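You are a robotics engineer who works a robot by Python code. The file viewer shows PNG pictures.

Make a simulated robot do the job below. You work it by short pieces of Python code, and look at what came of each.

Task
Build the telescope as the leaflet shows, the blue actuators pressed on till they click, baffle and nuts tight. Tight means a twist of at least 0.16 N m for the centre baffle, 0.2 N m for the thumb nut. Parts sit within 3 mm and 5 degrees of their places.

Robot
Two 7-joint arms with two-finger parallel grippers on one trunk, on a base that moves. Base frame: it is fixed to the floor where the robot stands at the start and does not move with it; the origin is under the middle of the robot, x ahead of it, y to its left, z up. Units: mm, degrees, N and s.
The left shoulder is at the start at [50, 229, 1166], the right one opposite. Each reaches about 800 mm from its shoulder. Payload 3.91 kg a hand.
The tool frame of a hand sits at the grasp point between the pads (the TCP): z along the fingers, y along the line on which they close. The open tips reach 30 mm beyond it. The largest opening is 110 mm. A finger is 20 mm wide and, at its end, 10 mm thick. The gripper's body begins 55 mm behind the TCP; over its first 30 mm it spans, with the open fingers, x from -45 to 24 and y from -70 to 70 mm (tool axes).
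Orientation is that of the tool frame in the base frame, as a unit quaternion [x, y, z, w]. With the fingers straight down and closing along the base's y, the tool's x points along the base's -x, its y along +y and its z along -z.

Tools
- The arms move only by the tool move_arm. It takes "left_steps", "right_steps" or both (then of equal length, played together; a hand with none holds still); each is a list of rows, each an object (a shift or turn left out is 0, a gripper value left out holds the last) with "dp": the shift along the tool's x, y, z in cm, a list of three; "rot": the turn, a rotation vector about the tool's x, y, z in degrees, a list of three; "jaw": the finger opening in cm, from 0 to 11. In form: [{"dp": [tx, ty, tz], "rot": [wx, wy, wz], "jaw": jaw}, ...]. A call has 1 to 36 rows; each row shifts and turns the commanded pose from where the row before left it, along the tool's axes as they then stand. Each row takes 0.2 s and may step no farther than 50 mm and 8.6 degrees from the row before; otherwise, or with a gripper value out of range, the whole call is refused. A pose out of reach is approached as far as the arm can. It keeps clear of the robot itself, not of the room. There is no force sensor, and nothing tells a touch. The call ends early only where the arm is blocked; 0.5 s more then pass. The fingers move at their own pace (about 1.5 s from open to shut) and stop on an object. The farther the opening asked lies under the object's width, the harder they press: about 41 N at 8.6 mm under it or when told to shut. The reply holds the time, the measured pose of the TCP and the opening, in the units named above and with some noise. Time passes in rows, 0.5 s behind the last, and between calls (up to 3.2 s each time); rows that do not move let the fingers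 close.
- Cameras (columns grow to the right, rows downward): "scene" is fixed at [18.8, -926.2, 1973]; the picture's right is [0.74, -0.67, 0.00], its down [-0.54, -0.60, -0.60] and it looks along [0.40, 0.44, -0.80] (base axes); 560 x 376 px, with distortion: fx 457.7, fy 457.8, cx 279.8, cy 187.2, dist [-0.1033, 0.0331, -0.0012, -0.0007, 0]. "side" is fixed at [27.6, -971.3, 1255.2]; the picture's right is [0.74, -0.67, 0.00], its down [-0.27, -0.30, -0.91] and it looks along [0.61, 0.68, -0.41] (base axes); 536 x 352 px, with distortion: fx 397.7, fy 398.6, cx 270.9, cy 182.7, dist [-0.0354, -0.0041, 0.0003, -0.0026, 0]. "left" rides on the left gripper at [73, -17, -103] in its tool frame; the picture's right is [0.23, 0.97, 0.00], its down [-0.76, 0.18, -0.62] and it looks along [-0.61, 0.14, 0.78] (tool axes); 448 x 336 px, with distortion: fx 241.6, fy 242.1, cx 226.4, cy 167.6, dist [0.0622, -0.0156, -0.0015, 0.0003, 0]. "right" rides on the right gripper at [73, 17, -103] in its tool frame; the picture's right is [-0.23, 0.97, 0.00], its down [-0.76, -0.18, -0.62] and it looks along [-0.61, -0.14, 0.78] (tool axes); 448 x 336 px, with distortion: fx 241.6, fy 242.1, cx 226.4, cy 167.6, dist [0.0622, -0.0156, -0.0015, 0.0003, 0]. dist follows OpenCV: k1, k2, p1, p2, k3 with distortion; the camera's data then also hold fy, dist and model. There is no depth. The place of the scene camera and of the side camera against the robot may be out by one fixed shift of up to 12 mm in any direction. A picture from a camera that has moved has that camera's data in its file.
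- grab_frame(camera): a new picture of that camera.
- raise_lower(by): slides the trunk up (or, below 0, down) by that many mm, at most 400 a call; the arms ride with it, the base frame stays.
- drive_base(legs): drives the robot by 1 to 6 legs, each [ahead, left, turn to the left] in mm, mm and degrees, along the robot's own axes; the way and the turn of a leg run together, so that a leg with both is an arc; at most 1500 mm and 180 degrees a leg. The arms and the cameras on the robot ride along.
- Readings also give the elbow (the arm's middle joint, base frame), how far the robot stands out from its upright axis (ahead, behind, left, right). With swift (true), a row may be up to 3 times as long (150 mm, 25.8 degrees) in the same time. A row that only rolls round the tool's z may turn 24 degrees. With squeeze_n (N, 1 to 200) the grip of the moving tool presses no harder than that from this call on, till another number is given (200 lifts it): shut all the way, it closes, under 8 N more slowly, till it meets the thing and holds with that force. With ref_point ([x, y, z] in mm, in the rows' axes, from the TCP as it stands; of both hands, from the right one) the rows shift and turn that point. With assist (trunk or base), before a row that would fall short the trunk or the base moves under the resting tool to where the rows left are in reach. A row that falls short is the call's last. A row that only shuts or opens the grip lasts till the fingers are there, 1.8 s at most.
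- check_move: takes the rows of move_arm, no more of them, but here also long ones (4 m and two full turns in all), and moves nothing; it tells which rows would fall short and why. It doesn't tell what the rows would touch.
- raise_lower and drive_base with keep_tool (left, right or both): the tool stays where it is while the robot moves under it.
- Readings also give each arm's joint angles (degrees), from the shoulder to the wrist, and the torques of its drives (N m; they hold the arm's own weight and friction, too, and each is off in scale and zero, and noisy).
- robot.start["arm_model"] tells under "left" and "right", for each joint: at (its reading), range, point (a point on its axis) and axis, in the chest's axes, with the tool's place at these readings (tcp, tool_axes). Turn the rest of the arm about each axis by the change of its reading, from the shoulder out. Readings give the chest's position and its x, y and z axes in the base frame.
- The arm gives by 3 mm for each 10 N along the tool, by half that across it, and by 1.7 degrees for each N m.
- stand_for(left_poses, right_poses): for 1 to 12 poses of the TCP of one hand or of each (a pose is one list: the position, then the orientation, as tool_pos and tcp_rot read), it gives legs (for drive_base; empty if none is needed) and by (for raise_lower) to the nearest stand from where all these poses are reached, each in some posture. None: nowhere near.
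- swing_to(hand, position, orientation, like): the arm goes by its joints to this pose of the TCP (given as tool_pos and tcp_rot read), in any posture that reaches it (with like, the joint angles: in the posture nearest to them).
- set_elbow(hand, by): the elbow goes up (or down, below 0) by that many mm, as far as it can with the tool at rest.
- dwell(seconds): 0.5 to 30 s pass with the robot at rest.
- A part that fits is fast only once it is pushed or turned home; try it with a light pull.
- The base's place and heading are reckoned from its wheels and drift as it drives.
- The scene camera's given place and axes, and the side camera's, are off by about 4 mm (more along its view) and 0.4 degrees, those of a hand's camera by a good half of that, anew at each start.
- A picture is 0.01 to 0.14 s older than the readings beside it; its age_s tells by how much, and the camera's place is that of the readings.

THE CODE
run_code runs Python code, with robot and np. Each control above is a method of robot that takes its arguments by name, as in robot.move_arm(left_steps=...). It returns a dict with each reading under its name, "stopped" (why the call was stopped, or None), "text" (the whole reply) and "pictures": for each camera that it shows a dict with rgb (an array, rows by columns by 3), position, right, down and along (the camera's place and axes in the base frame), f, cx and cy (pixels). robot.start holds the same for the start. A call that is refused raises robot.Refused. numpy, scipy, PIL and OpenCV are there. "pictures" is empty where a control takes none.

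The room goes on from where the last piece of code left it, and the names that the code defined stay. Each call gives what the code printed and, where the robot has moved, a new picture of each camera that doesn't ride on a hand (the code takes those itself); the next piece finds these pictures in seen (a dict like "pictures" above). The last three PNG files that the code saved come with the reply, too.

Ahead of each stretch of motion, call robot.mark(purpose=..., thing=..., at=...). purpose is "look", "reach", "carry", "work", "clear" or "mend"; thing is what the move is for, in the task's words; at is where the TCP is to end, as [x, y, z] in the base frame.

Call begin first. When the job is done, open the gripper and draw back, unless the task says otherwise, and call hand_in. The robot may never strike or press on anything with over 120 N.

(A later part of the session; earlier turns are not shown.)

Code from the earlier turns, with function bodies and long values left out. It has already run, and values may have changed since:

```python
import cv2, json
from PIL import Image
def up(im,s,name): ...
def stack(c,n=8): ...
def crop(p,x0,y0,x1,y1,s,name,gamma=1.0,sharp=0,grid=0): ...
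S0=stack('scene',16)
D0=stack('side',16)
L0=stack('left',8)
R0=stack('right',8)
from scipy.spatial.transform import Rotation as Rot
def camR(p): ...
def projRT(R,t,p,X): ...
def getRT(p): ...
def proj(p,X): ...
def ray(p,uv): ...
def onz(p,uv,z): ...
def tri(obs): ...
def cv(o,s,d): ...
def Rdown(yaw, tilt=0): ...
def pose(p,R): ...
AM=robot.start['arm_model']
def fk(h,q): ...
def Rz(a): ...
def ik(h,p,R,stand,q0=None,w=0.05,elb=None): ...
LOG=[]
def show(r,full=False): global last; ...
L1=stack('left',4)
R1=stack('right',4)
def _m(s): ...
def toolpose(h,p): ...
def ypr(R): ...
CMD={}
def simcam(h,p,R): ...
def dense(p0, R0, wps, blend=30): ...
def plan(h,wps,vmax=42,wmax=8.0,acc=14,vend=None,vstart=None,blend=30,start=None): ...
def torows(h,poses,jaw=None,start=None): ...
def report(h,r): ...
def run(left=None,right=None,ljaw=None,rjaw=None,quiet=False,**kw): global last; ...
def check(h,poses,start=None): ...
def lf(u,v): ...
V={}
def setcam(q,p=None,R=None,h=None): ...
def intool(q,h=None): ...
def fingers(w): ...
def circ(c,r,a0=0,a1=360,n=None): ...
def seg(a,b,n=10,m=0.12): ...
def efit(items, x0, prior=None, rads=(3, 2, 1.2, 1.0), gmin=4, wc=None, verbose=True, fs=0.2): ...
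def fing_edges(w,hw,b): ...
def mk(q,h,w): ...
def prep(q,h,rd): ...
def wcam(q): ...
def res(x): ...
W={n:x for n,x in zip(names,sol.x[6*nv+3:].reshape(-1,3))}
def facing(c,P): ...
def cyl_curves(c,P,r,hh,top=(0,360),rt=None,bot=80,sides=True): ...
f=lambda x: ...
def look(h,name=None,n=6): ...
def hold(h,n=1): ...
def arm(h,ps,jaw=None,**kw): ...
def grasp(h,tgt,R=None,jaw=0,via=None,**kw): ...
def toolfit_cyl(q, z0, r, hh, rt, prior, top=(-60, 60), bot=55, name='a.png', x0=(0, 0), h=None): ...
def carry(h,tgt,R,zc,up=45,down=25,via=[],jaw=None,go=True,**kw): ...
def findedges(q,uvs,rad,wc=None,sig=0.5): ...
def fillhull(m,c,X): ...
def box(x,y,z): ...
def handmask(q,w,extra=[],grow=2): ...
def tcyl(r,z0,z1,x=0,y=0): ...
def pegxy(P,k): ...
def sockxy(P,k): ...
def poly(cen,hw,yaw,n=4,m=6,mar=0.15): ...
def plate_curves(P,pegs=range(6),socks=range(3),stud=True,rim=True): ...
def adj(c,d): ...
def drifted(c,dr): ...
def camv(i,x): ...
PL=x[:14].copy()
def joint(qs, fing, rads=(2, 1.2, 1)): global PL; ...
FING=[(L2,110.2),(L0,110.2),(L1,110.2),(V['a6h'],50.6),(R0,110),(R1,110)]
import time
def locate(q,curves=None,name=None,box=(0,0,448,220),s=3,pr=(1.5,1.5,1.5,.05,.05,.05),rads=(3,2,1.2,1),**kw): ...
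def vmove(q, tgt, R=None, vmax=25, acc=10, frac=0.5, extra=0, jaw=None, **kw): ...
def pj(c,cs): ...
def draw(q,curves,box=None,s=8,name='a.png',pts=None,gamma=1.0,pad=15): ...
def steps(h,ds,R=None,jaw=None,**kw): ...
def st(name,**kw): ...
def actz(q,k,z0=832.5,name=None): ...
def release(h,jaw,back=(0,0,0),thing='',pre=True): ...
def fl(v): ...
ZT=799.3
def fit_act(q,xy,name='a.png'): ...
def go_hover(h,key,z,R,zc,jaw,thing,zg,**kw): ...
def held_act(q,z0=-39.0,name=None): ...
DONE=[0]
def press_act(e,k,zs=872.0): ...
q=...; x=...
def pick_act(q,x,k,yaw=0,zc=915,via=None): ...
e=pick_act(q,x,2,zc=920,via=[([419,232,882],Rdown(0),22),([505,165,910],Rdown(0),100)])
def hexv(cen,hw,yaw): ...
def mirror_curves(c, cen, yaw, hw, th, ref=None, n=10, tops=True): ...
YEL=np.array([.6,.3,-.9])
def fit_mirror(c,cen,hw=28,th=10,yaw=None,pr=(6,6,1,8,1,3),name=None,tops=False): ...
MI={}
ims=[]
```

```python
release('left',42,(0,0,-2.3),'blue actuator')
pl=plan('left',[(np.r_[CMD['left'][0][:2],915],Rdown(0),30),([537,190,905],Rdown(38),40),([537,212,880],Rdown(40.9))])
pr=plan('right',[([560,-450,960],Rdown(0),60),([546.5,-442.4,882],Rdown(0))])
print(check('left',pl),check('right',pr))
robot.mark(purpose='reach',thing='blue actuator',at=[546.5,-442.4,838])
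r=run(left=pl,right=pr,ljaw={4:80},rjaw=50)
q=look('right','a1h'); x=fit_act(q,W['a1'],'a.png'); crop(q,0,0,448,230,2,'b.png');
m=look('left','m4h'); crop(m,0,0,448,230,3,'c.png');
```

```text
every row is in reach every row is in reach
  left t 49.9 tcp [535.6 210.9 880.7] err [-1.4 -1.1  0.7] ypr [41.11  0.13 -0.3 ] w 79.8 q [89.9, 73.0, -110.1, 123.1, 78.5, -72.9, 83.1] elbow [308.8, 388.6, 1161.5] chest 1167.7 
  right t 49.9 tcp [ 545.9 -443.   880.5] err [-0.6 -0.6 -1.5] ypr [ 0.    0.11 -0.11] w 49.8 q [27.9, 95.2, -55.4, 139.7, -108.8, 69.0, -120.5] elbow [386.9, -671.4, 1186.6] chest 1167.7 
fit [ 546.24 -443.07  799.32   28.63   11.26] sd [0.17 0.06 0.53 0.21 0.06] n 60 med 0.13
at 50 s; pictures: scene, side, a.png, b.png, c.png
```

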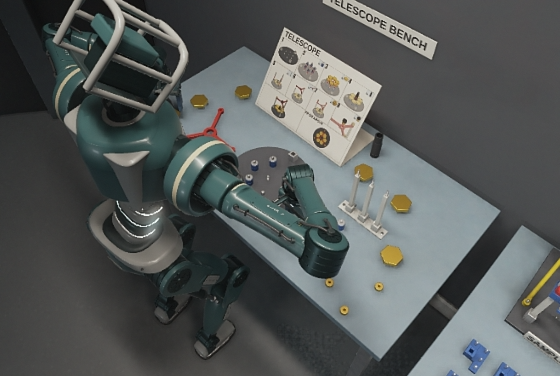

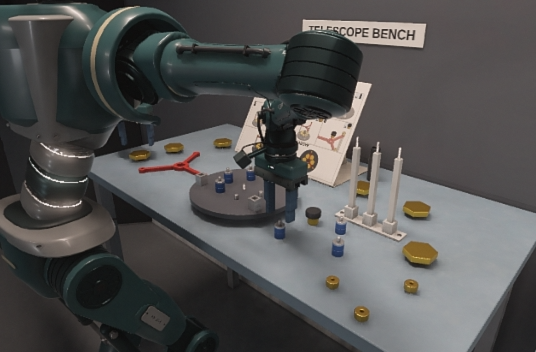

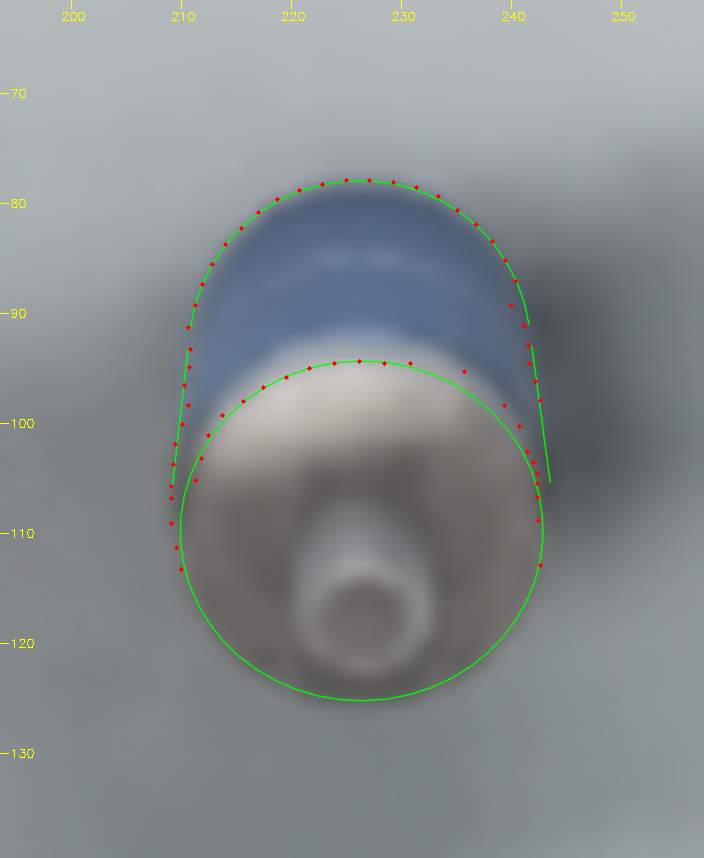

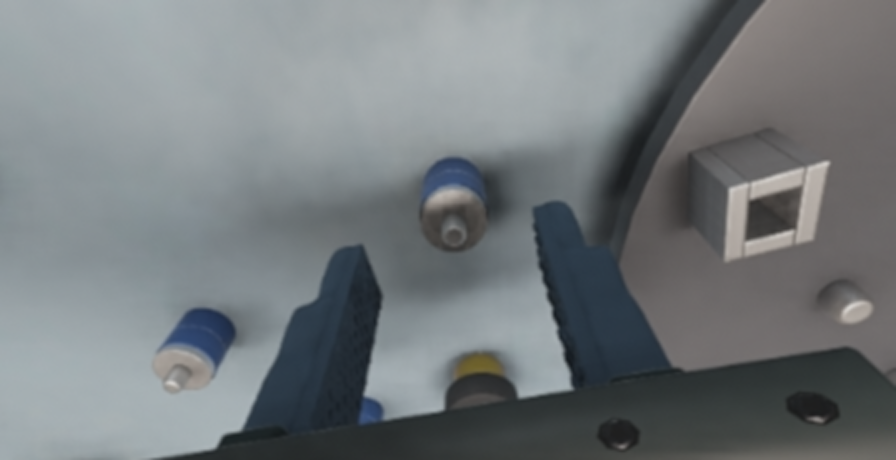

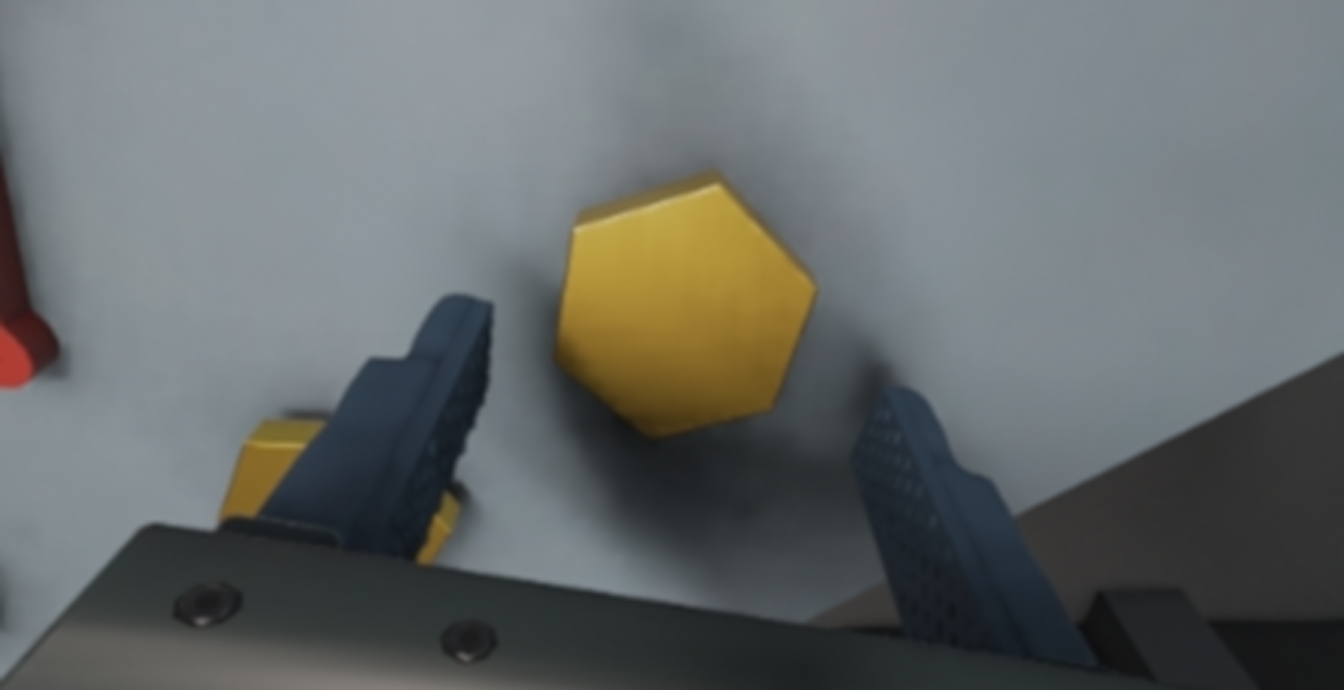

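```python
FING.append((V['a1h'],49.8)); FING.append((V['m4h'],79.8))
QS=[(L0,1,{}),(R0,1,{}),(L1,0,{}),(R1,0,{}),(V['pAh'],0,{}),(V['peg1'],0,dict(pegs=[2,3,4,5])),(V['peg2'],0,dict(pegs=[3,4])),(V['a1h'],0,dict(pegs=[3,4]))]
t0=time.time(); xj=joint(QS,FING,rads=(1.5,1)); print(time.time()-t0)
q=V['a1h']; locate(q,name='a.png',pegs=[3,4]); c=q['cam']
x,E=efit([(c,lambda x:pj(c,cyl_curves(c,x[:3],12,x[3],(-100,100),x[4])))],[546,-443,ZT,28.4,11.2],[10,10,3,.3,.1])
x=fit_act(q,W['a1'],None)
```

```text
PL [ 600.01 -253.57    3.64  833.21   60.5    11.29    4.23  137.59  114.98   27.65   11.      6.49   14.48    2.87] drift [ 1.73  1.42 -0.08] 
CAL {'left': array([ 1.79, -1.27, -3.35, -0.08, -0.16,  0.2 ]), 'right': array([-1.41, -0.71,  1.07, -0.22, -0.28, -0.06])} [9.7  0.49]
[[-0.45 -0.13  0.25 -0.03  0.02 -0.01]
 [ 0.46  0.17  0.25  0.01 -0.01  0.  ]
 [ 0.39 -0.87 -0.29 -0.03 -0.    0.01]
 [ 0.25  0.18  1.06  0.02 -0.02 -0.  ]
 [ 0.65  0.94 -0.09  0.   -0.01 -0.01]
 [-0.52 -0.26 -1.32  0.    0.    0.03]
 [-0.58 -0.87 -0.17 -0.   -0.01 -0.03]
 [-0.21  0.84  0.28  0.01 -0.    0.  ]]
30.779414176940918
fit [-0.23  0.88  0.27  0.   -0.01 -0.01] sd [0.13 0.13 0.16 0.04 0.04 0.04] n 70 med 0.1
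visual tcp [ 545.61 -442.47  880.68] [ 0.    0.15 -0.06] cmd-visual [0.89 0.07 1.32]
fit [ 545.93 -442.14  800.04   28.6    11.27] sd [0.25 0.07 0.78 0.23 0.06] n 60 med 0.13
fit [ 546.24 -443.04  799.44   28.64   11.26] sd [0.17 0.06 0.53 0.21 0.06] n 59 med 0.13
at 50 s; pictures: a.png
```

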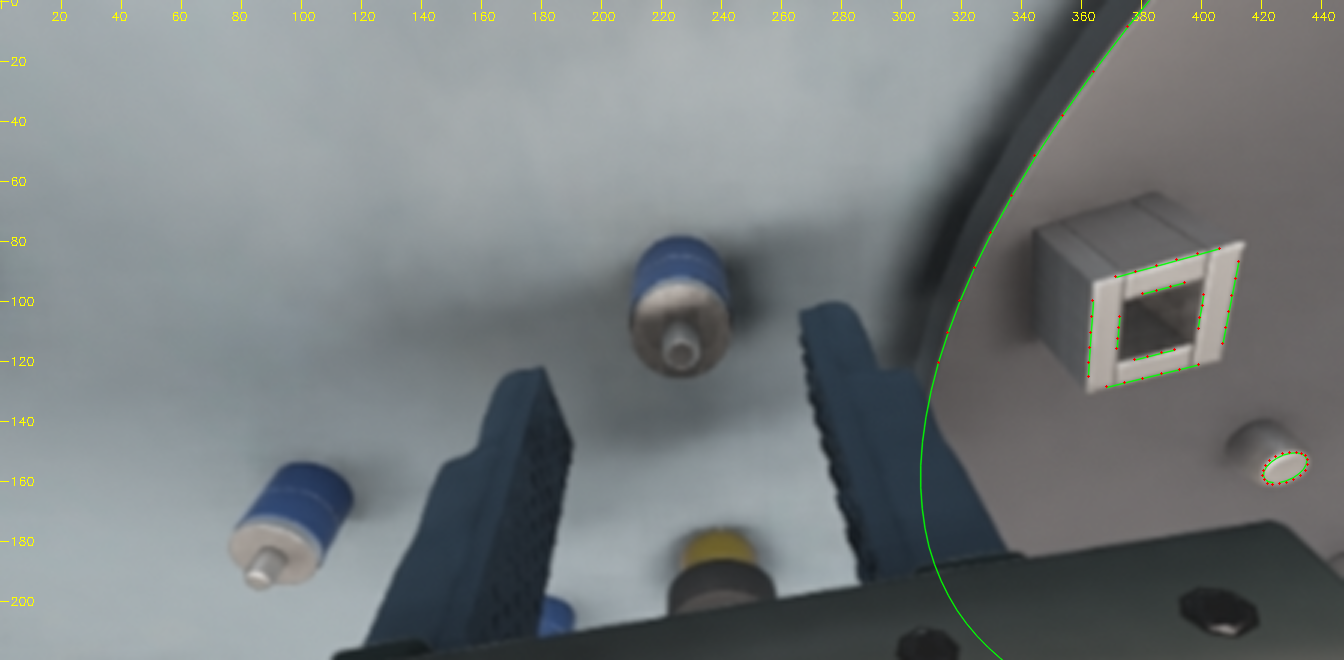

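```python
ZT=799.7
e=pick_act(q,x,3,zc=915,via=[([547,-443,895],Rdown(0),30),([590,-370,920],Rdown(0),60)])
```

```text
right t 51.7 tcp [ 544.8 -442.9  839.1] err [-2.11 -0.8  -0.95] ypr [ 0.    0.11 -0.11] w 22.8 q [23.9, 90.5, -58.9, 135.9, -116.6, 66.1, -118.8] elbow [398.1, -670.5, 1159.2] chest 1167.7 
held [ -0.03   0.05 -39.    25.74  11.37]
  right t 54.0 tcp [ 549.8 -288.4  888. ] err [ 0.16 -1.31  0.  ] ypr [ 0.    0.11 -0.11] w 22.7 q [42.9, 54.2, -61.7, 139.2, -116.3, 101.2, -94.6] elbow [510.0, -579.6, 1031.1] chest 1165.6 
held [  0.08   0.05 -39.    25.61  11.38]
fit [ 0.84  0.13 -0.31 -0.04 -0.   -0.02] sd [0.15 0.18 0.2  0.05 0.04 0.04] n 67 med 0.18
visual tcp [ 551.69 -287.49  887.45] [ 0.12  0.2  -0.11] cmd-visual [-2.05  0.4   0.55]
at 54 s; pictures: scene, side, b.png, a.png
```

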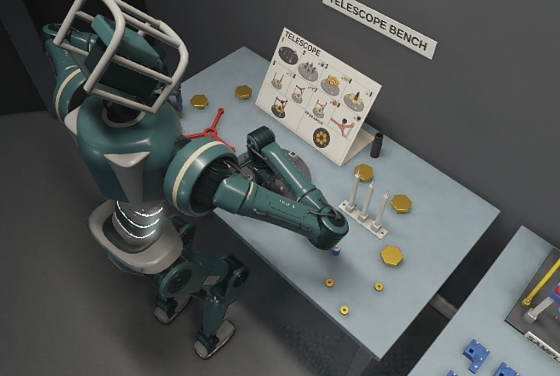

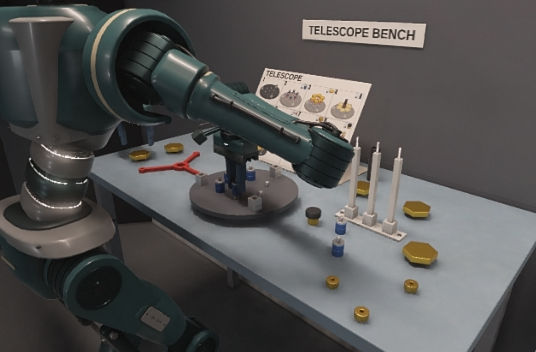

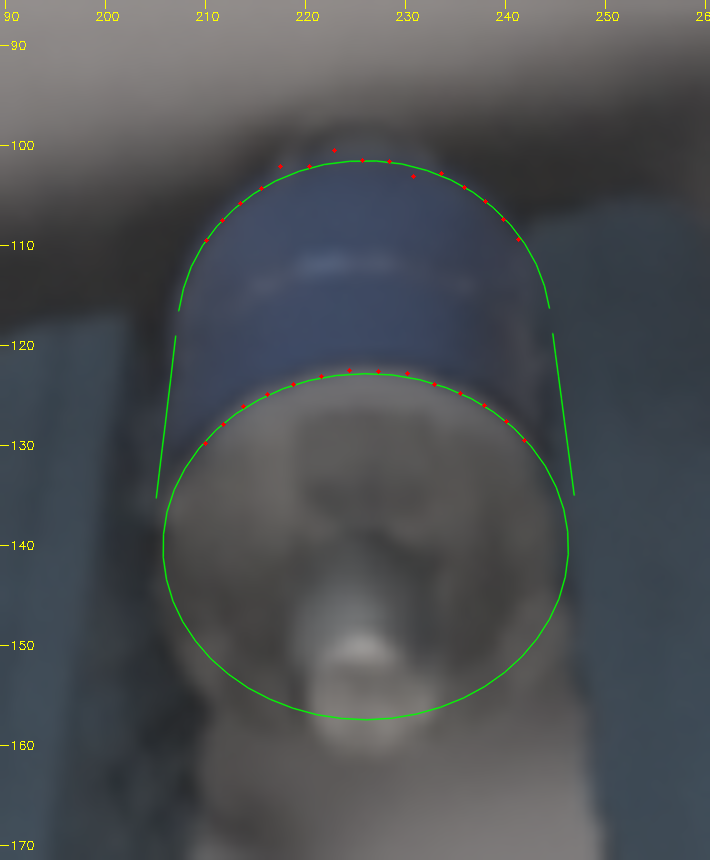

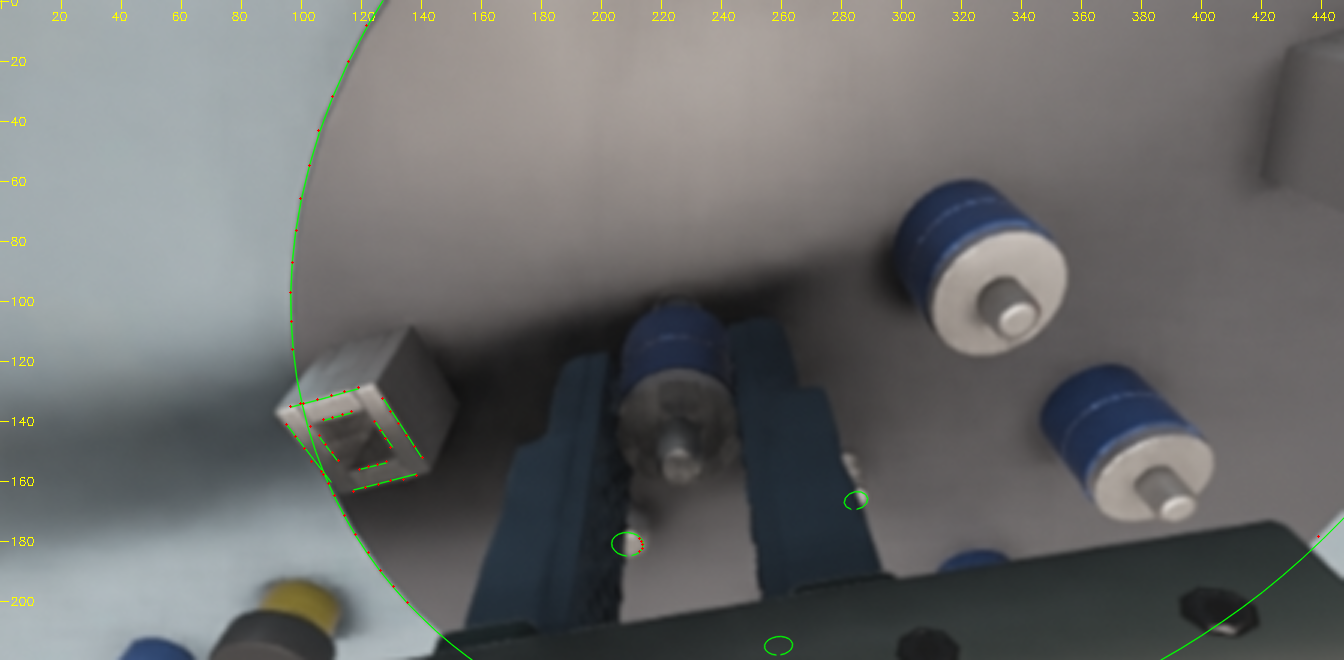

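```python
AC=np.array([28.6,11.2,38,3.2])
def act_curves(k,A=None,c=None,pin=True):
    A=AC if A is None else A; xy=pegxy(PL,k); cs=[circ(np.r_[xy,PL[3]+A[0]],A[1],0,350,36)]
    if pin: cs.append(circ(np.r_[xy,PL[3]+A[2]],A[3],0,337,16))
    if c is not None:
        a=facing(c,np.r_[xy,0]); cs.append(circ(np.r_[xy,PL[3]+0.7],12,a-70,a+70))
    return cs
c=wcam(e)
def cs_(x): return plate_curves(PL,pegs=[4],stud=False)+act_curves(1,x[6:],c)+act_curves(2,x[6:],c)
x,E=efit([(c,lambda x:pj(adj(c,x[:6]),cs_(x)))],np.r_[.84,.13,-.3,0,0,0,AC],[1.5,1.5,1.5,.05,.05,.05,2,1,3,1],rads=(4,2.5,1.5,1))
draw(adj(c,x[:6]),cs_(x),(280,40,420,190),7,'a.png',E[0]);
```

```text
fit [ 0.61  0.32  0.29  0.04 -0.02 -0.05 29.94 11.29 39.38  2.67] sd [0.08 0.09 0.07 0.03 0.03 0.02 0.06 0.02 0.07 0.03] n 195 med 0.13
at 54 s; pictures: a.png
```

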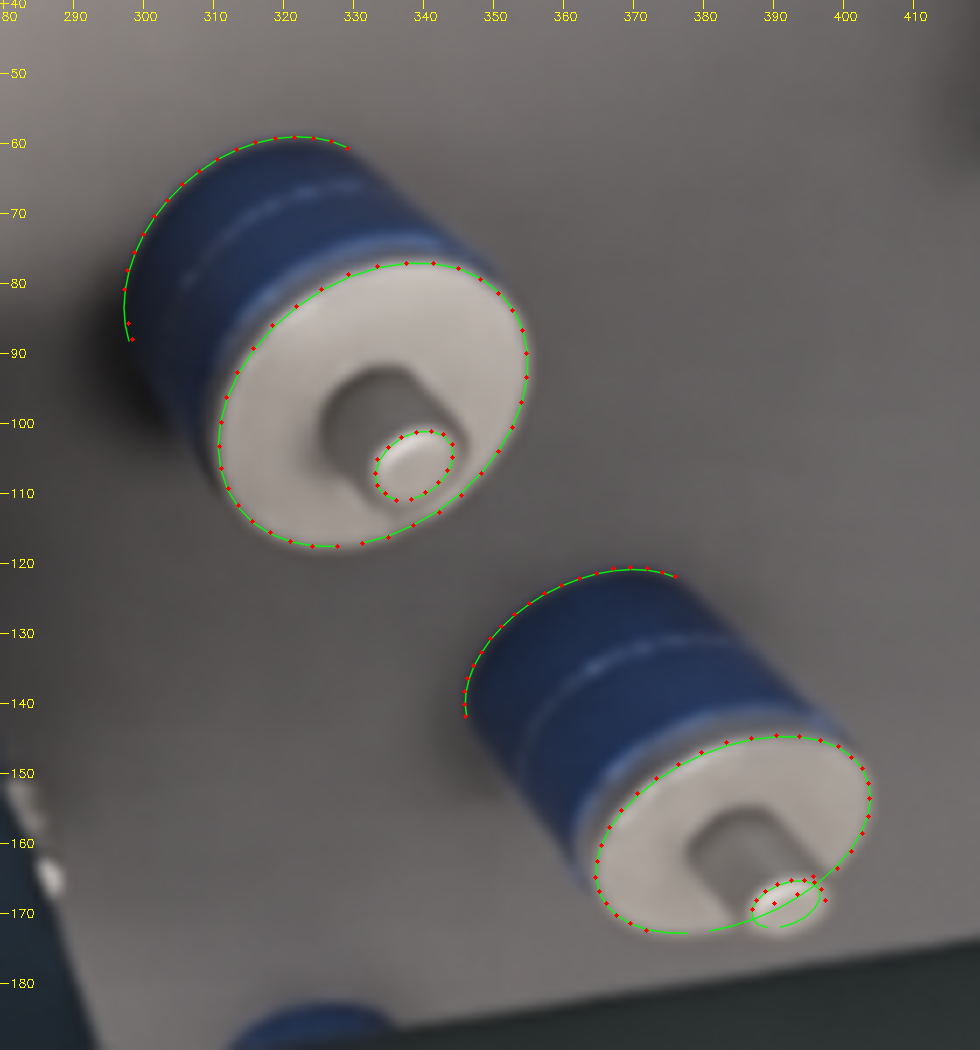

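```python
AC=x[6:].copy(); MIR=[]
def scene_curves(q,skip=None,stud=True):
    c=wcam(q); cs=plate_curves(PL,pegs=[j for j in range(6) if j not in DONE and j!=skip],stud=stud)
    for j in DONE:
        if j!=skip and j not in MIR: cs+=act_curves(j,c=c)
    return cs
def press_act(e,k,zs=None):
    zs=zs or PL[3]+39.3
    h=e['h']; xy=pegxy(PL,k); o=(e['vR']@np.diag([-1.,1,-1])@np.array([e['hx'][0],e['hx'][1],-39]))[:2]
    d=np.r_[xy-o,zs]-e['vp']; print('shift',d)
    robot.mark(purpose='work',thing='blue actuator: press on till it clicks',at=fl([xy[0],xy[1],zs]))
    dz=d[2]; steps(h,[[d[0],d[1],-1.5],[0,0,-3.5],[0,0,(dz+5)/3],[0,0,(dz+5)/3],[0,0,(dz+5)/3],[0,0,-3.5],[0,0,-3],[0,0,-2.5]])
    p=look(h,'pr%d'%k); p['mask']=handmask(p,23,[tcyl(12,2,39)]); locate(p,scene_curves(p,k)); actz(p,k,PL[3]+.8); print(last[h+'_joint torques'])
    assert p['vp'][2]<zs+2
    lag=(p['vp'][2]-p['cmd'][0][2])+(e['cmd'][0][2]-e['vp'][2]); print('lag',lag)
    robot.mark(purpose='work',thing='blue actuator: try with a light pull',at=fl([xy[0],xy[1],zs]))
    steps(h,[[0,0,lag/2],[0,0,lag/2],[0,0,2.5]])
    u=look(h,'pu%d'%k); u['mask']=handmask(u,23,[tcyl(12,2,39)]); locate(u,scene_curves(u,k)); actz(u,k,PL[3]+.8,name='c.png'); print(last[h+'_joint torques'])
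    print('rise under pull',u['vp'][2]-p['vp'][2]); return u['vp'][2]-p['vp'][2]
locate(e,scene_curves(e,3))
press_act(e,3)
```

```text
fit [ 0.61  0.31  0.29  0.04 -0.02 -0.05] sd [0.08 0.09 0.06 0.03 0.03 0.02] n 195 med 0.13
visual tcp [ 551.49 -287.21  888.04] [ 0.08  0.22 -0.03] cmd-visual [-1.84  0.13 -0.04]
shift [ -2.07   0.1  -15.54]
  right t 55.8 tcp [ 548.8 -288.7  875.5] err [ 1.23 -1.72 12.04] ypr [ 0.12  0.69 -0.12] w 22.7 q [41.0, 54.3, -63.4, 138.5, -119.9, 99.4, -95.2] elbow [504.2, -580.8, 1026.6] chest 1165.5 
fit [-0.87  0.83 -1.12  0.09 -0.   -0.03] sd [0.08 0.09 0.06 0.03 0.03 0.02] n 163 med 0.14
visual tcp [ 548.97 -286.97  873.48] [ 0.07  0.76 -0.12] cmd-visual [ -1.4   -0.01 -10.01]
   actuator bottom z 833.69 (plate 833.21) dy 0.09 h 25.77 rt 11.35
[1.5, 2.07, -0.52, 0.42, 0.35, -0.99, -0.02]
lag 9.970388594412725
  right t 57.4 tcp [ 547.3 -287.   877.6] err [-0.27 -0.02  1.67] ypr [ 0.    0.34 -0.23] w 22.7 q [41.5, 54.2, -63.1, 138.9, -118.9, 99.9, -94.7] elbow [507.2, -580.2, 1024.1] chest 1165.1 
fit [-0.31  0.33 -0.18 -0.01  0.05 -0.01] sd [0.08 0.09 0.06 0.03 0.03 0.02] n 169 med 0.13
visual tcp [ 548.87 -286.72  876.81] [ 0.07  0.4  -0.09] cmd-visual [-1.3  -0.26 -0.88]
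   actuator bottom z 836.19 (plate 833.21) dy 0.30 h 26.25 rt 11.35
[5.98, 2.67, 4.17, 4.57, 0.67, -0.11, 0.02]
rise under pull 3.3327882018087394
at 57 s; pictures: scene, side, c.png
```

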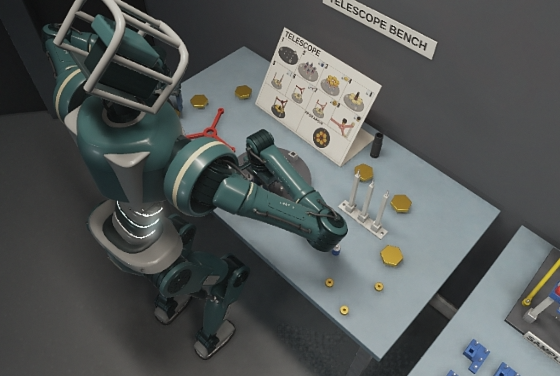

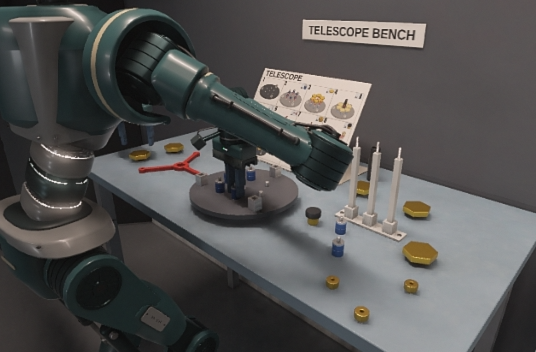

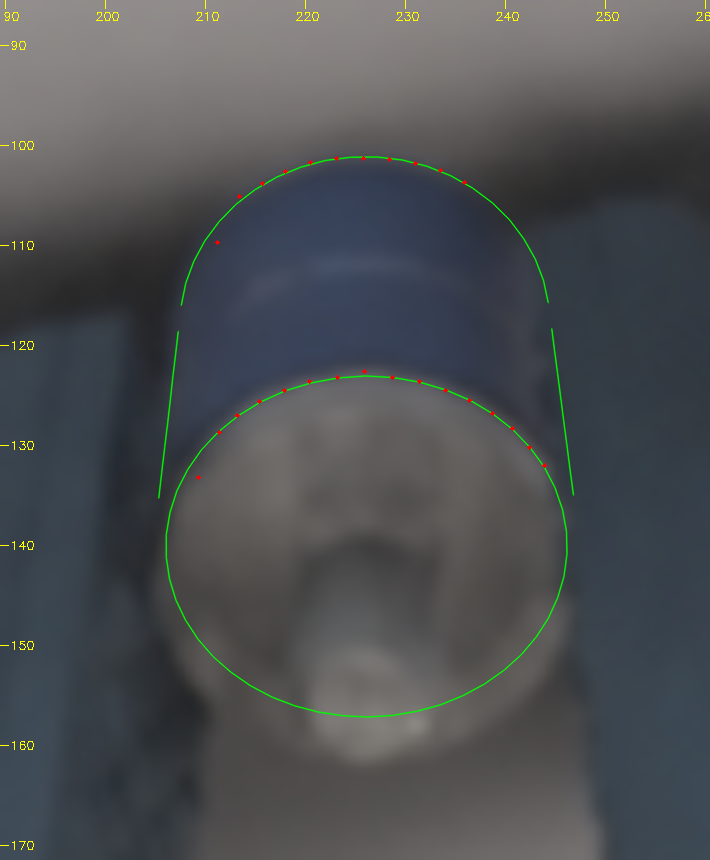

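```python
robot.mark(purpose='mend',thing='blue actuator: lift clear, press home again',at=[549.6,-287,890])
steps('right',[[0,0,4],[0,0,6],[0,0,4]])
e=look('right','peg3b'); e['hx']=held_act(e,name='b.png'); e['mask']=handmask(e,23,[tcyl(12,2,39)]); locate(e,scene_curves(e,3),name='a.png');
```

```text
right t 58.3 tcp [ 546.6 -286.   889.9] err [-0.97  0.98 -0.03] ypr [ 0.11  0.23 -0.  ] w 22.7 q [43.0, 54.0, -61.9, 140.1, -116.2, 101.7, -93.5] elbow [508.2, -578.5, 1027.3] chest 1165.1 
held [  0.09  -0.   -39.    25.95  11.42]
fit [-0.93 -0.23  0.3   0.05 -0.01  0.02] sd [0.08 0.09 0.06 0.03 0.03 0.02] n 179 med 0.13
visual tcp [ 546.51 -285.7   890.07] [ 0.06  0.19 -0.02] cmd-visual [ 1.06 -1.28 -0.13]
at 58 s; pictures: scene, side, b.png, a.png
```

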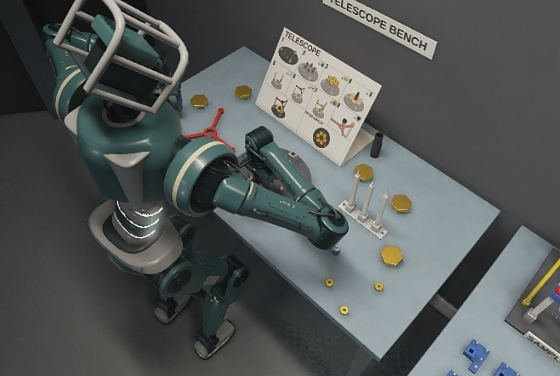

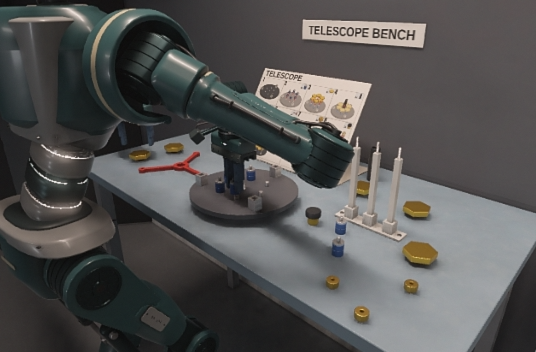

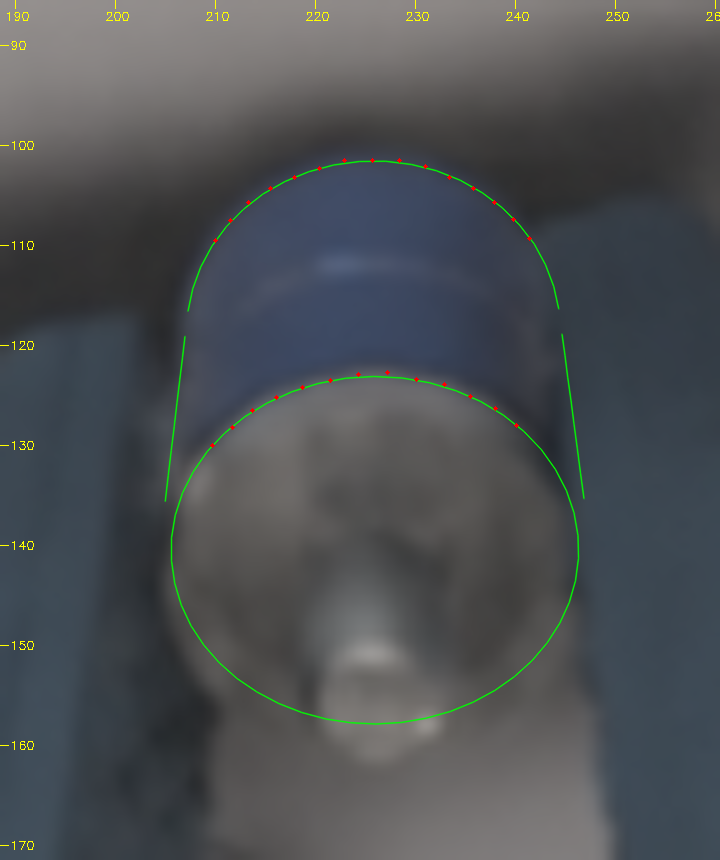

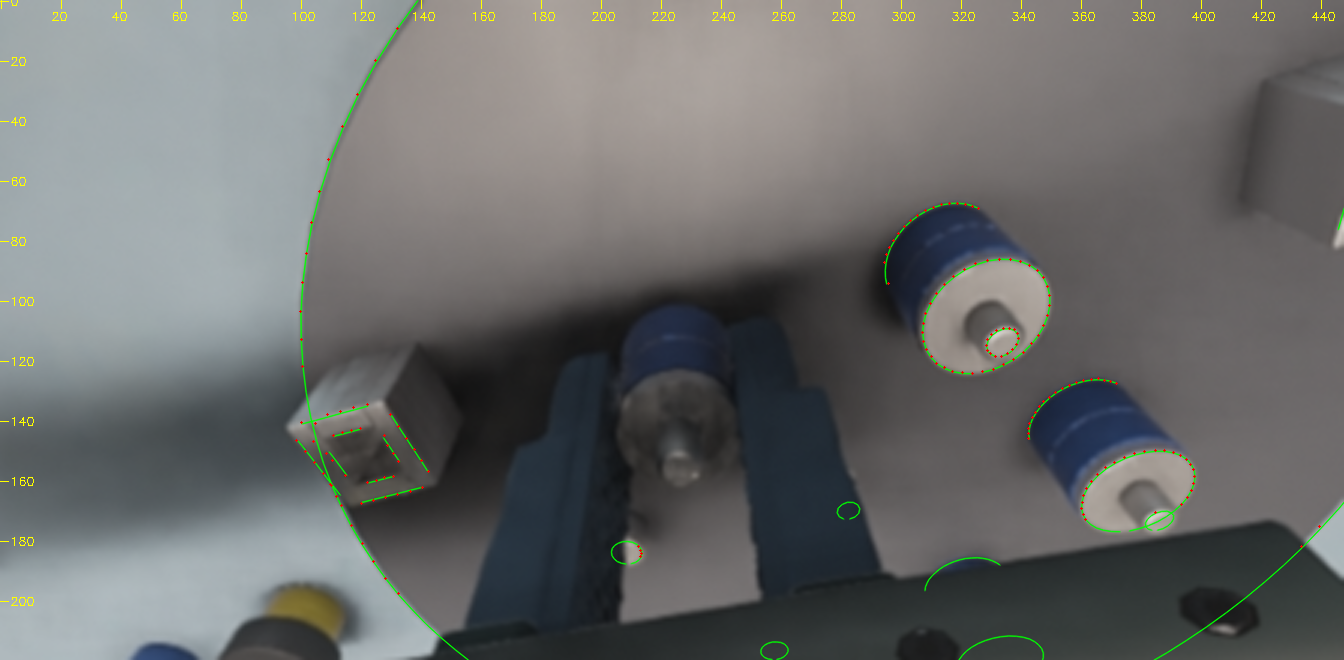

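```python
robot.mark(purpose='mend',thing='blue actuator: press home again',at=[549.6,-287,872.5])
steps('right',[[1.0,-0.2,-2],[0,0,-2]])
e=look('right','peg3c'); e['hx']=held_act(e); e['mask']=handmask(e,23,[tcyl(12,2,39)]); locate(e,scene_curves(e,3));
press_act(e,3,873)
```

```text
right t 59.1 tcp [ 547.8 -288.   886.6] err [-0.77 -0.82  0.67] ypr [ 0.11  0.23 -0.11] w 22.7 q [42.6, 54.3, -62.2, 139.6, -116.9, 101.0, -94.2] elbow [509.4, -583.4, 1029.9] chest 1165.1 
held [  0.13   0.03 -39.    25.86  11.41]
fit [ 0.31  0.67 -0.5   0.02  0.   -0.02] sd [0.08 0.09 0.06 0.03 0.03 0.02] n 178 med 0.11
visual tcp [ 548.45 -287.04  886.09] [ 0.11  0.21 -0.05] cmd-visual [ 0.11 -0.15 -0.16]
shift [  0.92  -0.04 -13.09]
  right t 61.0 tcp [ 549.7 -287.2  872.9] err [0.22 0.03 9.06] ypr [ 0.12  0.57 -0.12] w 22.7 q [41.2, 54.4, -63.5, 138.4, -119.5, 99.2, -95.3] elbow [503.6, -581.5, 1026.2] chest 1166.3 
fit [-0.42  0.32  0.16  0.02 -0.01 -0.04] sd [0.08 0.09 0.05 0.03 0.03 0.02] n 161 med 0.15
visual tcp [ 549.11 -287.05  873.35] [0.12 0.46 0.07] cmd-visual [ 0.37 -0.18 -9.51]
   actuator bottom z 833.60 (plate 833.21) dy 0.04 h 25.60 rt 11.28
[1.42, 2.64, -0.25, -0.2, -0.37, -0.88, -0.02]
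lag 9.351587138928835
  right t 62.1 tcp [ 548.4 -286.1  876.9] err [-1.08  1.13  1.2 ] ypr [0.   0.34 0.  ] w 22.7 q [41.7, 54.4, -63.1, 138.7, -118.6, 99.7, -94.9] elbow [506.2, -581.1, 1029.6] chest 1166.6 
fit [ 0.07 -0.48  0.1  -0.03  0.    0.04] sd [0.08 0.09 0.06 0.03 0.03 0.02] n 170 med 0.12
visual tcp [ 549.26 -287.11  876.7 ] [ 0.05  0.31 -0.02] cmd-visual [ 0.23 -0.12 -1.  ]
   actuator bottom z 831.89 (plate 833.21) dy 0.02 h 30.89 rt 11.26
[7.62, 2.31, 4.91, 3.17, 0.19, 0.14, 0.0]
rise under pull 3.348849547935856
at 62 s; pictures: scene, side, c.png
```

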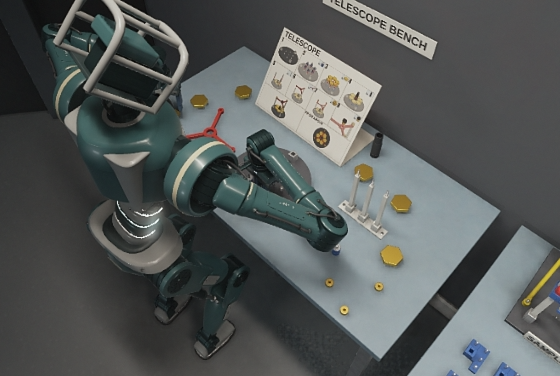

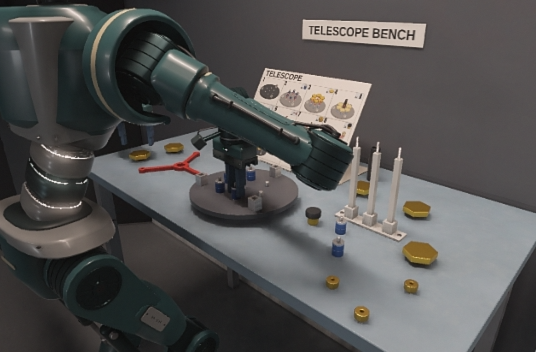

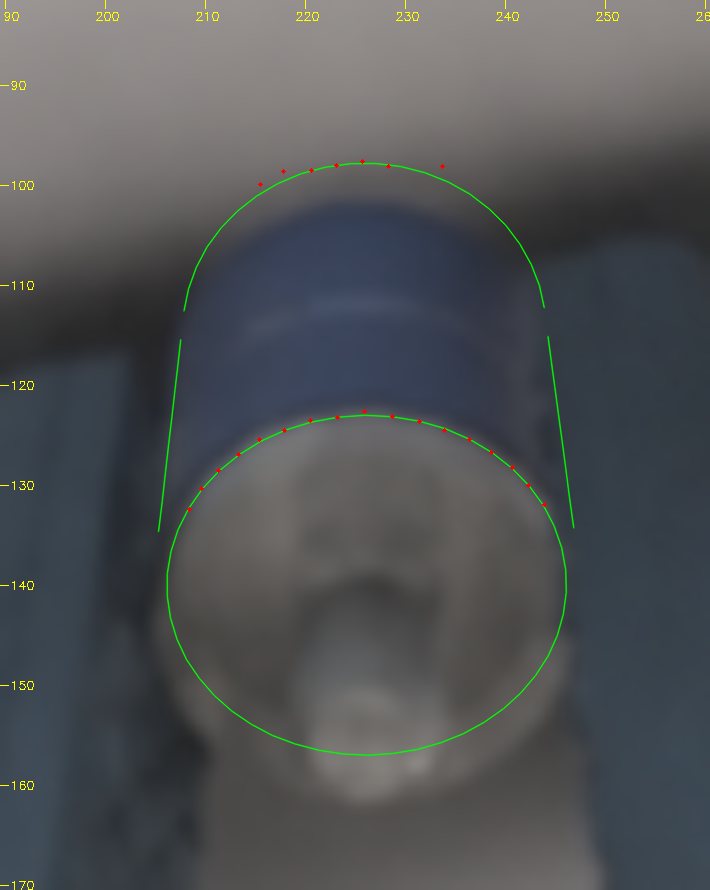

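```python
def jac(h,q):
    m=AM[h]; R=np.eye(3); t=np.zeros(3); ax=[];pt=[]
    for i in range(7):
        a=np.array(m['axis'][i]); a/=np.linalg.norm(a); p=np.array(m['point'][i]); ax.append(R@a); pt.append(R@p+t)
        Ri=Rot.from_rotvec(a*np.radians(q[i]-m['at'][i])).as_matrix(); t=t+R@(p-Ri@p); R=R@Ri
    e=R@np.array(m['tcp'])+t; ax=np.array(ax); pt=np.array(pt)
    return np.vstack([np.cross(ax,(e-pt)/1000).T,ax.T])
def force(h,a,b,tip=0.039):
    d=np.array(b[h+'_joint torques'])-np.array(a[h+'_joint torques']); J=jac(h,b[h+'_joint angles'])
    Jt=J[:3]+np.cross(J[3:].T,[0,0,-tip]).T
    F=np.linalg.lstsq(Jt.T,d,rcond=None)[0]; return F,d
for h,a,bs in [('left','pAi',['pAp1','pAp2','pAp3','pAu']),('left','peg1',['pr1','pu1']),('left','peg2',['pr2','pu2']),('right','peg3c',['peg3','peg3b','pr3','pu3'])]:
    for b in bs:
        F,d=force(h,V[a]['read'],V[b]['read']); print(h,b,'F by arm (chest axes)',F,'dtau',d,'lag',(V[b]['vp']-V[b]['cmd'][0]))
for l in LOG[-8:]: print(l['t'],l['right_joint torques'],l['trunk travel left (down, up)'],l['text'].split('\n')[-1][:100])
```

```text
left pAp1 F by arm (chest axes) [  2.43  -2.09 -12.09] dtau [-3.11  0.25 -3.28 -1.2  -0.27  0.33 -0.12] lag [-0.23 -0.41  4.34]
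left pAp2 F by arm (chest axes) [  2.23  -2.8  -22.87] dtau [-6.35  0.09 -6.87 -0.94 -0.3   0.73 -0.15] lag [-0.25 -0.4  10.35]
left pAp3 F by arm (chest axes) [  1.85  -3.6  -26.21] dtau [-7.36 -0.44 -7.95 -0.84 -0.21  0.87 -0.12] lag [-0.02 -0.41 12.12]
left pAu F by arm (chest axes) [0.29 1.88 5.75] dtau [ 1.54  1.24  1.84  0.01 -0.04 -0.21 -0.04] lag [ 0.   -0.38 -2.35]
left pr1 F by arm (chest axes) [  1.93  -6.04 -24.49] dtau [-5.9  -0.99 -6.36 -1.36 -0.33  1.46 -0.05] lag [-0.34 -0.07  8.88]
left pu1 F by arm (chest axes) [-0.56  0.02  6.62] dtau [ 1.23 -0.09  2.56  0.26  0.06 -0.24 -0.06] lag [-0.27  0.04 -3.17]
left pr2 F by arm (chest axes) [  3.68  -6.4  -25.51] dtau [-4.25 -0.38 -6.55 -2.98 -0.7   0.75 -0.03] lag [-1.06 -0.49  7.64]
left pu2 F by arm (chest axes) [ 2.61 -1.53  1.55] dtau [ 1.19  0.06  0.94 -1.42 -0.41 -0.4  -0.01] lag [-1.03 -0.47 -2.16]
right peg3 F by arm (chest axes) [-0.25  0.12  0.07] dtau [ 0.05 -0.05 -0.22  0.14 -0.04 -0.03 -0.01] lag [ 1.84 -0.13  0.04]
right peg3b F by arm (chest axes) [0.75 1.36 0.86] dtau [ 0.84 -0.9   0.07 -0.1   0.13  0.14  0.04] lag [-1.06  1.28  0.13]
right pr3 F by arm (chest axes) [  1.65   3.3  -26.43] dtau [-5.31 -0.43 -5.17 -3.5  -0.43 -0.88  0.02] lag [-0.37  0.18  9.51]
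right pu3 F by arm (chest axes) [0.8  1.08 0.69] dtau [ 0.89 -0.76 -0.01 -0.13  0.13  0.14  0.04] lag [-0.23  0.12  1.  ]
51.7 [3.84, 6.91, 4.77, 2.92, 0.11, 0.06, -0.01] [-386.0, 117.0] chest axes: [[0.9853, 0.1709, 0.0], [-0.1709, 0.9853, 0.0], [0.0, 0.0, 1.0]]
54.0 [6.78, 3.02, 4.7, 3.44, 0.02, -0.03, -0.05] [-386.0, 117.0] chest axes: [[0.9853, 0.1709, 0.0], [-0.1709, 0.9853, 0.0], [0.0, 0.0, 1.0]]
55.8 [1.5, 2.07, -0.52, 0.42, 0.35, -0.99, -0.02] [-386.0, 117.0] chest axes: [[0.9853, 0.1708, 0.0015], [-0.1708, 0.9853, -0.0004], [-0.0015, 0.0002, 1.0]]
57.4 [5.98, 2.67, 4.17, 4.57, 0.67, -0.11, 0.02] [-386.0, 117.0] chest axes: [[0.9853, 0.1709, -0.0002], [-0.1709, 0.9853, 0.0001], [0.0002, -0.0001, 1.0]]
58.3 [7.57, 2.17, 4.99, 3.2, 0.19, 0.14, 0.0] [-386.0, 117.0] chest axes: [[0.9853, 0.1709, -0.0001], [-0.1709, 0.9853, 0.0], [0.0001, 0.0, 1.0]]
59.1 [6.73, 3.07, 4.92, 3.3, 0.06, 0.0, -0.04] [-386.0, 117.0] chest axes: [[0.9853, 0.1709, 0.0], [-0.1709, 0.9853, 0.0], [0.0, 0.0, 1.0]]
61.0 [1.42, 2.64, -0.25, -0.2, -0.37, -0.88, -0.02] [-386.0, 117.0] chest axes: [[0.9853, 0.1708, 0.0014], [-0.1708, 0.9853, -0.0005], [-0.0015, 0.0003, 1.0]]
62.1 [7.62, 2.31, 4.91, 3.17, 0.19, 0.14, 0.0] [-386.0, 117.0] chest axes: [[0.9853, 0.1709, 0.0001], [-0.1709, 0.9853, -0.0001], [-0.0001, 0.0, 1.0]]
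at 62 s; pictures: none, as the robot has not moved
```

```python
robot.mark(purpose='mend',thing='blue actuator: lift clear, press home again',at=[549.6,-287,873])
steps('right',[[0,0,6],[0,0,10],[0,0,8],[0,0,3],[0,0,0],[0,0,-5],[0,0,-6],[0,0,-4]])
e=look('right','peg3d'); e['hx']=held_act(e); e['mask']=handmask(e,23,[tcyl(12,2,39)]); locate(e,scene_curves(e,3));
def press_act(e,k,zs=None,over=9):
    zs=zs or PL[3]+39.3
    h=e['h']; xy=pegxy(PL,k); o=(e['vR']@np.diag([-1.,1,-1])@np.array([e['hx'][0],e['hx'][1],-39]))[:2]
    d=np.r_[xy-o,zs]-e['vp']; print('shift',d)
    robot.mark(purpose='work',thing='blue actuator: press on till it clicks',at=fl([xy[0],xy[1],zs]))
    dz=d[2]; steps(h,[[d[0],d[1],-1.5],[0,0,-3.5],[0,0,(dz+5)/3],[0,0,(dz+5)/3],[0,0,(dz+5)/3],[0,0,-over*.38],[0,0,-over*.34],[0,0,-over*.28]])
    p=look(h,'pr%d'%k); p['mask']=handmask(p,23,[tcyl(12,2,39)]); locate(p,scene_curves(p,k)); actz(p,k,PL[3]+.8); print('F',force(h,e['read'],last)[0])
    assert p['vp'][2]<zs+2
    lag=(p['vp'][2]-p['cmd'][0][2])+(e['cmd'][0][2]-e['vp'][2]); print('lag',lag)
    robot.mark(purpose='work',thing='blue actuator: try with a light pull',at=fl([xy[0],xy[1],zs]))
    steps(h,[[0,0,lag*.5],[0,0,lag*.4],[0,0,lag*.1+1],[0,0,1.2]])
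    u=look(h,'pu%d'%k); u['mask']=handmask(u,23,[tcyl(12,2,39)]); locate(u,scene_curves(u,k)); actz(u,k,PL[3]+.8,name='c.png'); print('F',force(h,e['read'],last)[0])
    print('rise under pull',u['vp'][2]-p['vp'][2]); return u['vp'][2]-p['vp'][2]
press_act(e,3,873.3,over=12)
```

```text
right t 64.0 tcp [ 548.7 -286.6  887.2] err [-0.78  0.63 -0.5 ] ypr [0.   0.23 0.  ] w 22.7 q [43.0, 54.2, -62.2, 139.4, -116.5, 101.0, -94.2] elbow [509.7, -581.8, 1028.4] chest 1166.6 
held [  0.14  -0.01 -39.    25.81  11.42]
fit [-0.14 -0.12  0.24 -0.04  0.02 -0.02] sd [0.08 0.08 0.06 0.02 0.03 0.02] n 182 med 0.13
visual tcp [ 549.59 -286.82  887.21] [ 0.11  0.26 -0.03] cmd-visual [-0.11 -0.41  0.49]
shift [ -0.27  -0.24 -13.91]
  right t 65.8 tcp [ 549.1 -286.8  872.6] err [-0.11  0.66 10.81] ypr [ 0.    0.57 -0.11] w 22.8 q [41.3, 54.4, -63.7, 138.3, -119.7, 99.0, -95.3] elbow [501.3, -583.1, 1025.6] chest 1167.0 
fit [-1.09 -0.7   0.54  0.08 -0.03 -0.  ] sd [0.08 0.09 0.05 0.03 0.03 0.02] n 162 med 0.15
visual tcp [ 549.07 -286.99  873.33] [ 0.12  0.58 -0.04] cmd-visual [  0.14  -0.48 -11.54]
   actuator bottom z 833.67 (plate 833.21) dy 0.05 h 25.93 rt 11.42
F [  2.57   2.61 -29.94]
lag 12.028909780167055
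  right t 66.7 tcp [ 549.2 -286.8  872.4] err [-0.01  0.66 -3.62] ypr [ 0.    0.46 -0.11] w 22.7 q [41.5, 54.5, -63.7, 138.7, -119.4, 99.2, -94.9] elbow [504.6, -581.1, 1026.3] chest 1164.9 
fit [-0.13 -0.7   0.87  0.02  0.01  0.05] sd [0.08 0.09 0.06 0.03 0.03 0.02] n 162 med 0.15
visual tcp [ 549.13 -287.01  872.95] [0.01 0.46 0.04] cmd-visual [ 0.08 -0.45  3.07]
   actuator bottom z 833.54 (plate 833.21) dy 0.10 h 25.77 rt 11.30
F [-1.48  0.48  9.42]
rise under pull -0.3838716058571663
at 67 s; pictures: scene, side, c.png
```

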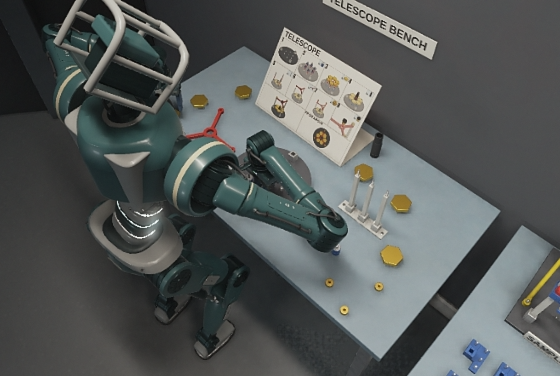

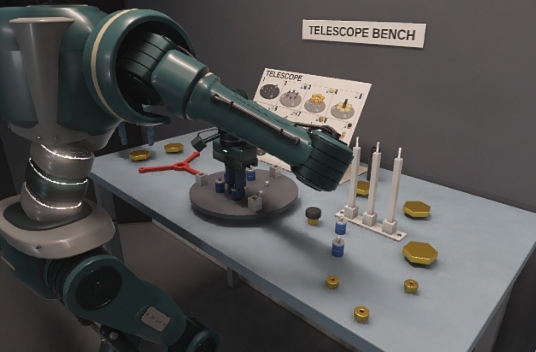

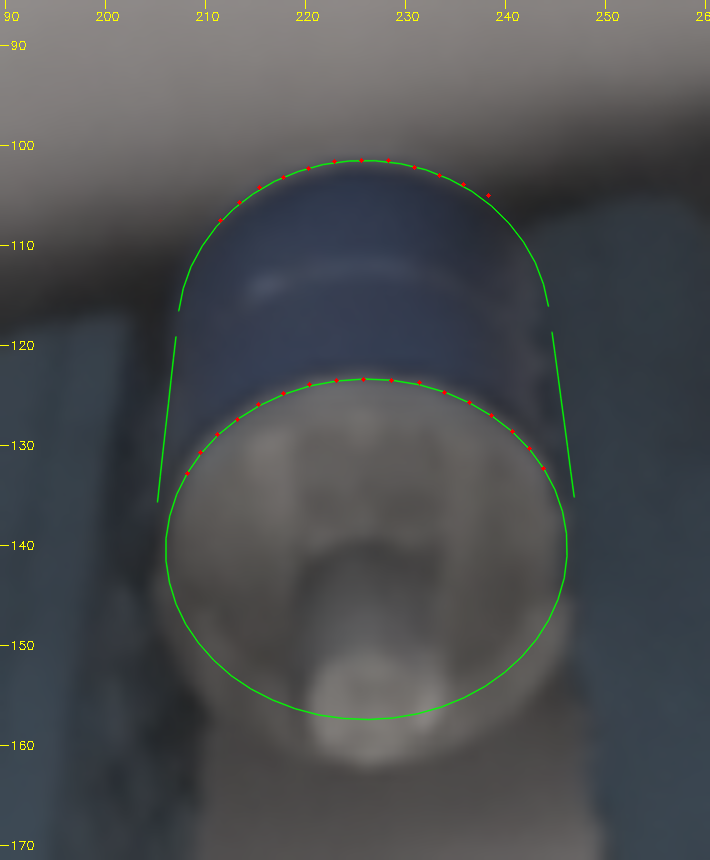

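```python
DONE.append(3)
def handwire(p,R,w):
    cs=[]
    for z in (-55,-85,-110): cs.append(np.array([[24,-52,z],[24,52,z],[-45,52,z],[-45,-52,z],[24,-52,z]],float))
    for z in (-125,-150): cs.append(circ([0,0,z],42))
    cs.append(np.array([[0,0,30],[0,0,-190.]])); cs.append(circ([73,0,-103],5))
    return [c@R.T+p for c in cs]
Sn=stack('scene',6); Dn=stack('side',6)
for a,b in ((Sn,S0),(Dn,D0)): a['R'],a['T']=b['R'],b['T']
draw(S0,handwire(np.array([413,-53,1126.]),Rdown(0),110),(115,25,200,135),9,'a.png',gamma=0.6)
draw(Dn,handwire(CMD['right'][0],CMD['right'][1],23),(175,80,300,215),8,'b.png',gamma=0.6)
draw(D0,handwire(np.array([315,-402,1104.]),Rdown(0),110),(100,0,220,150),7,'c.png',gamma=0.6);
```

```text
at 67 s; pictures: a.png, b.png, c.png
```

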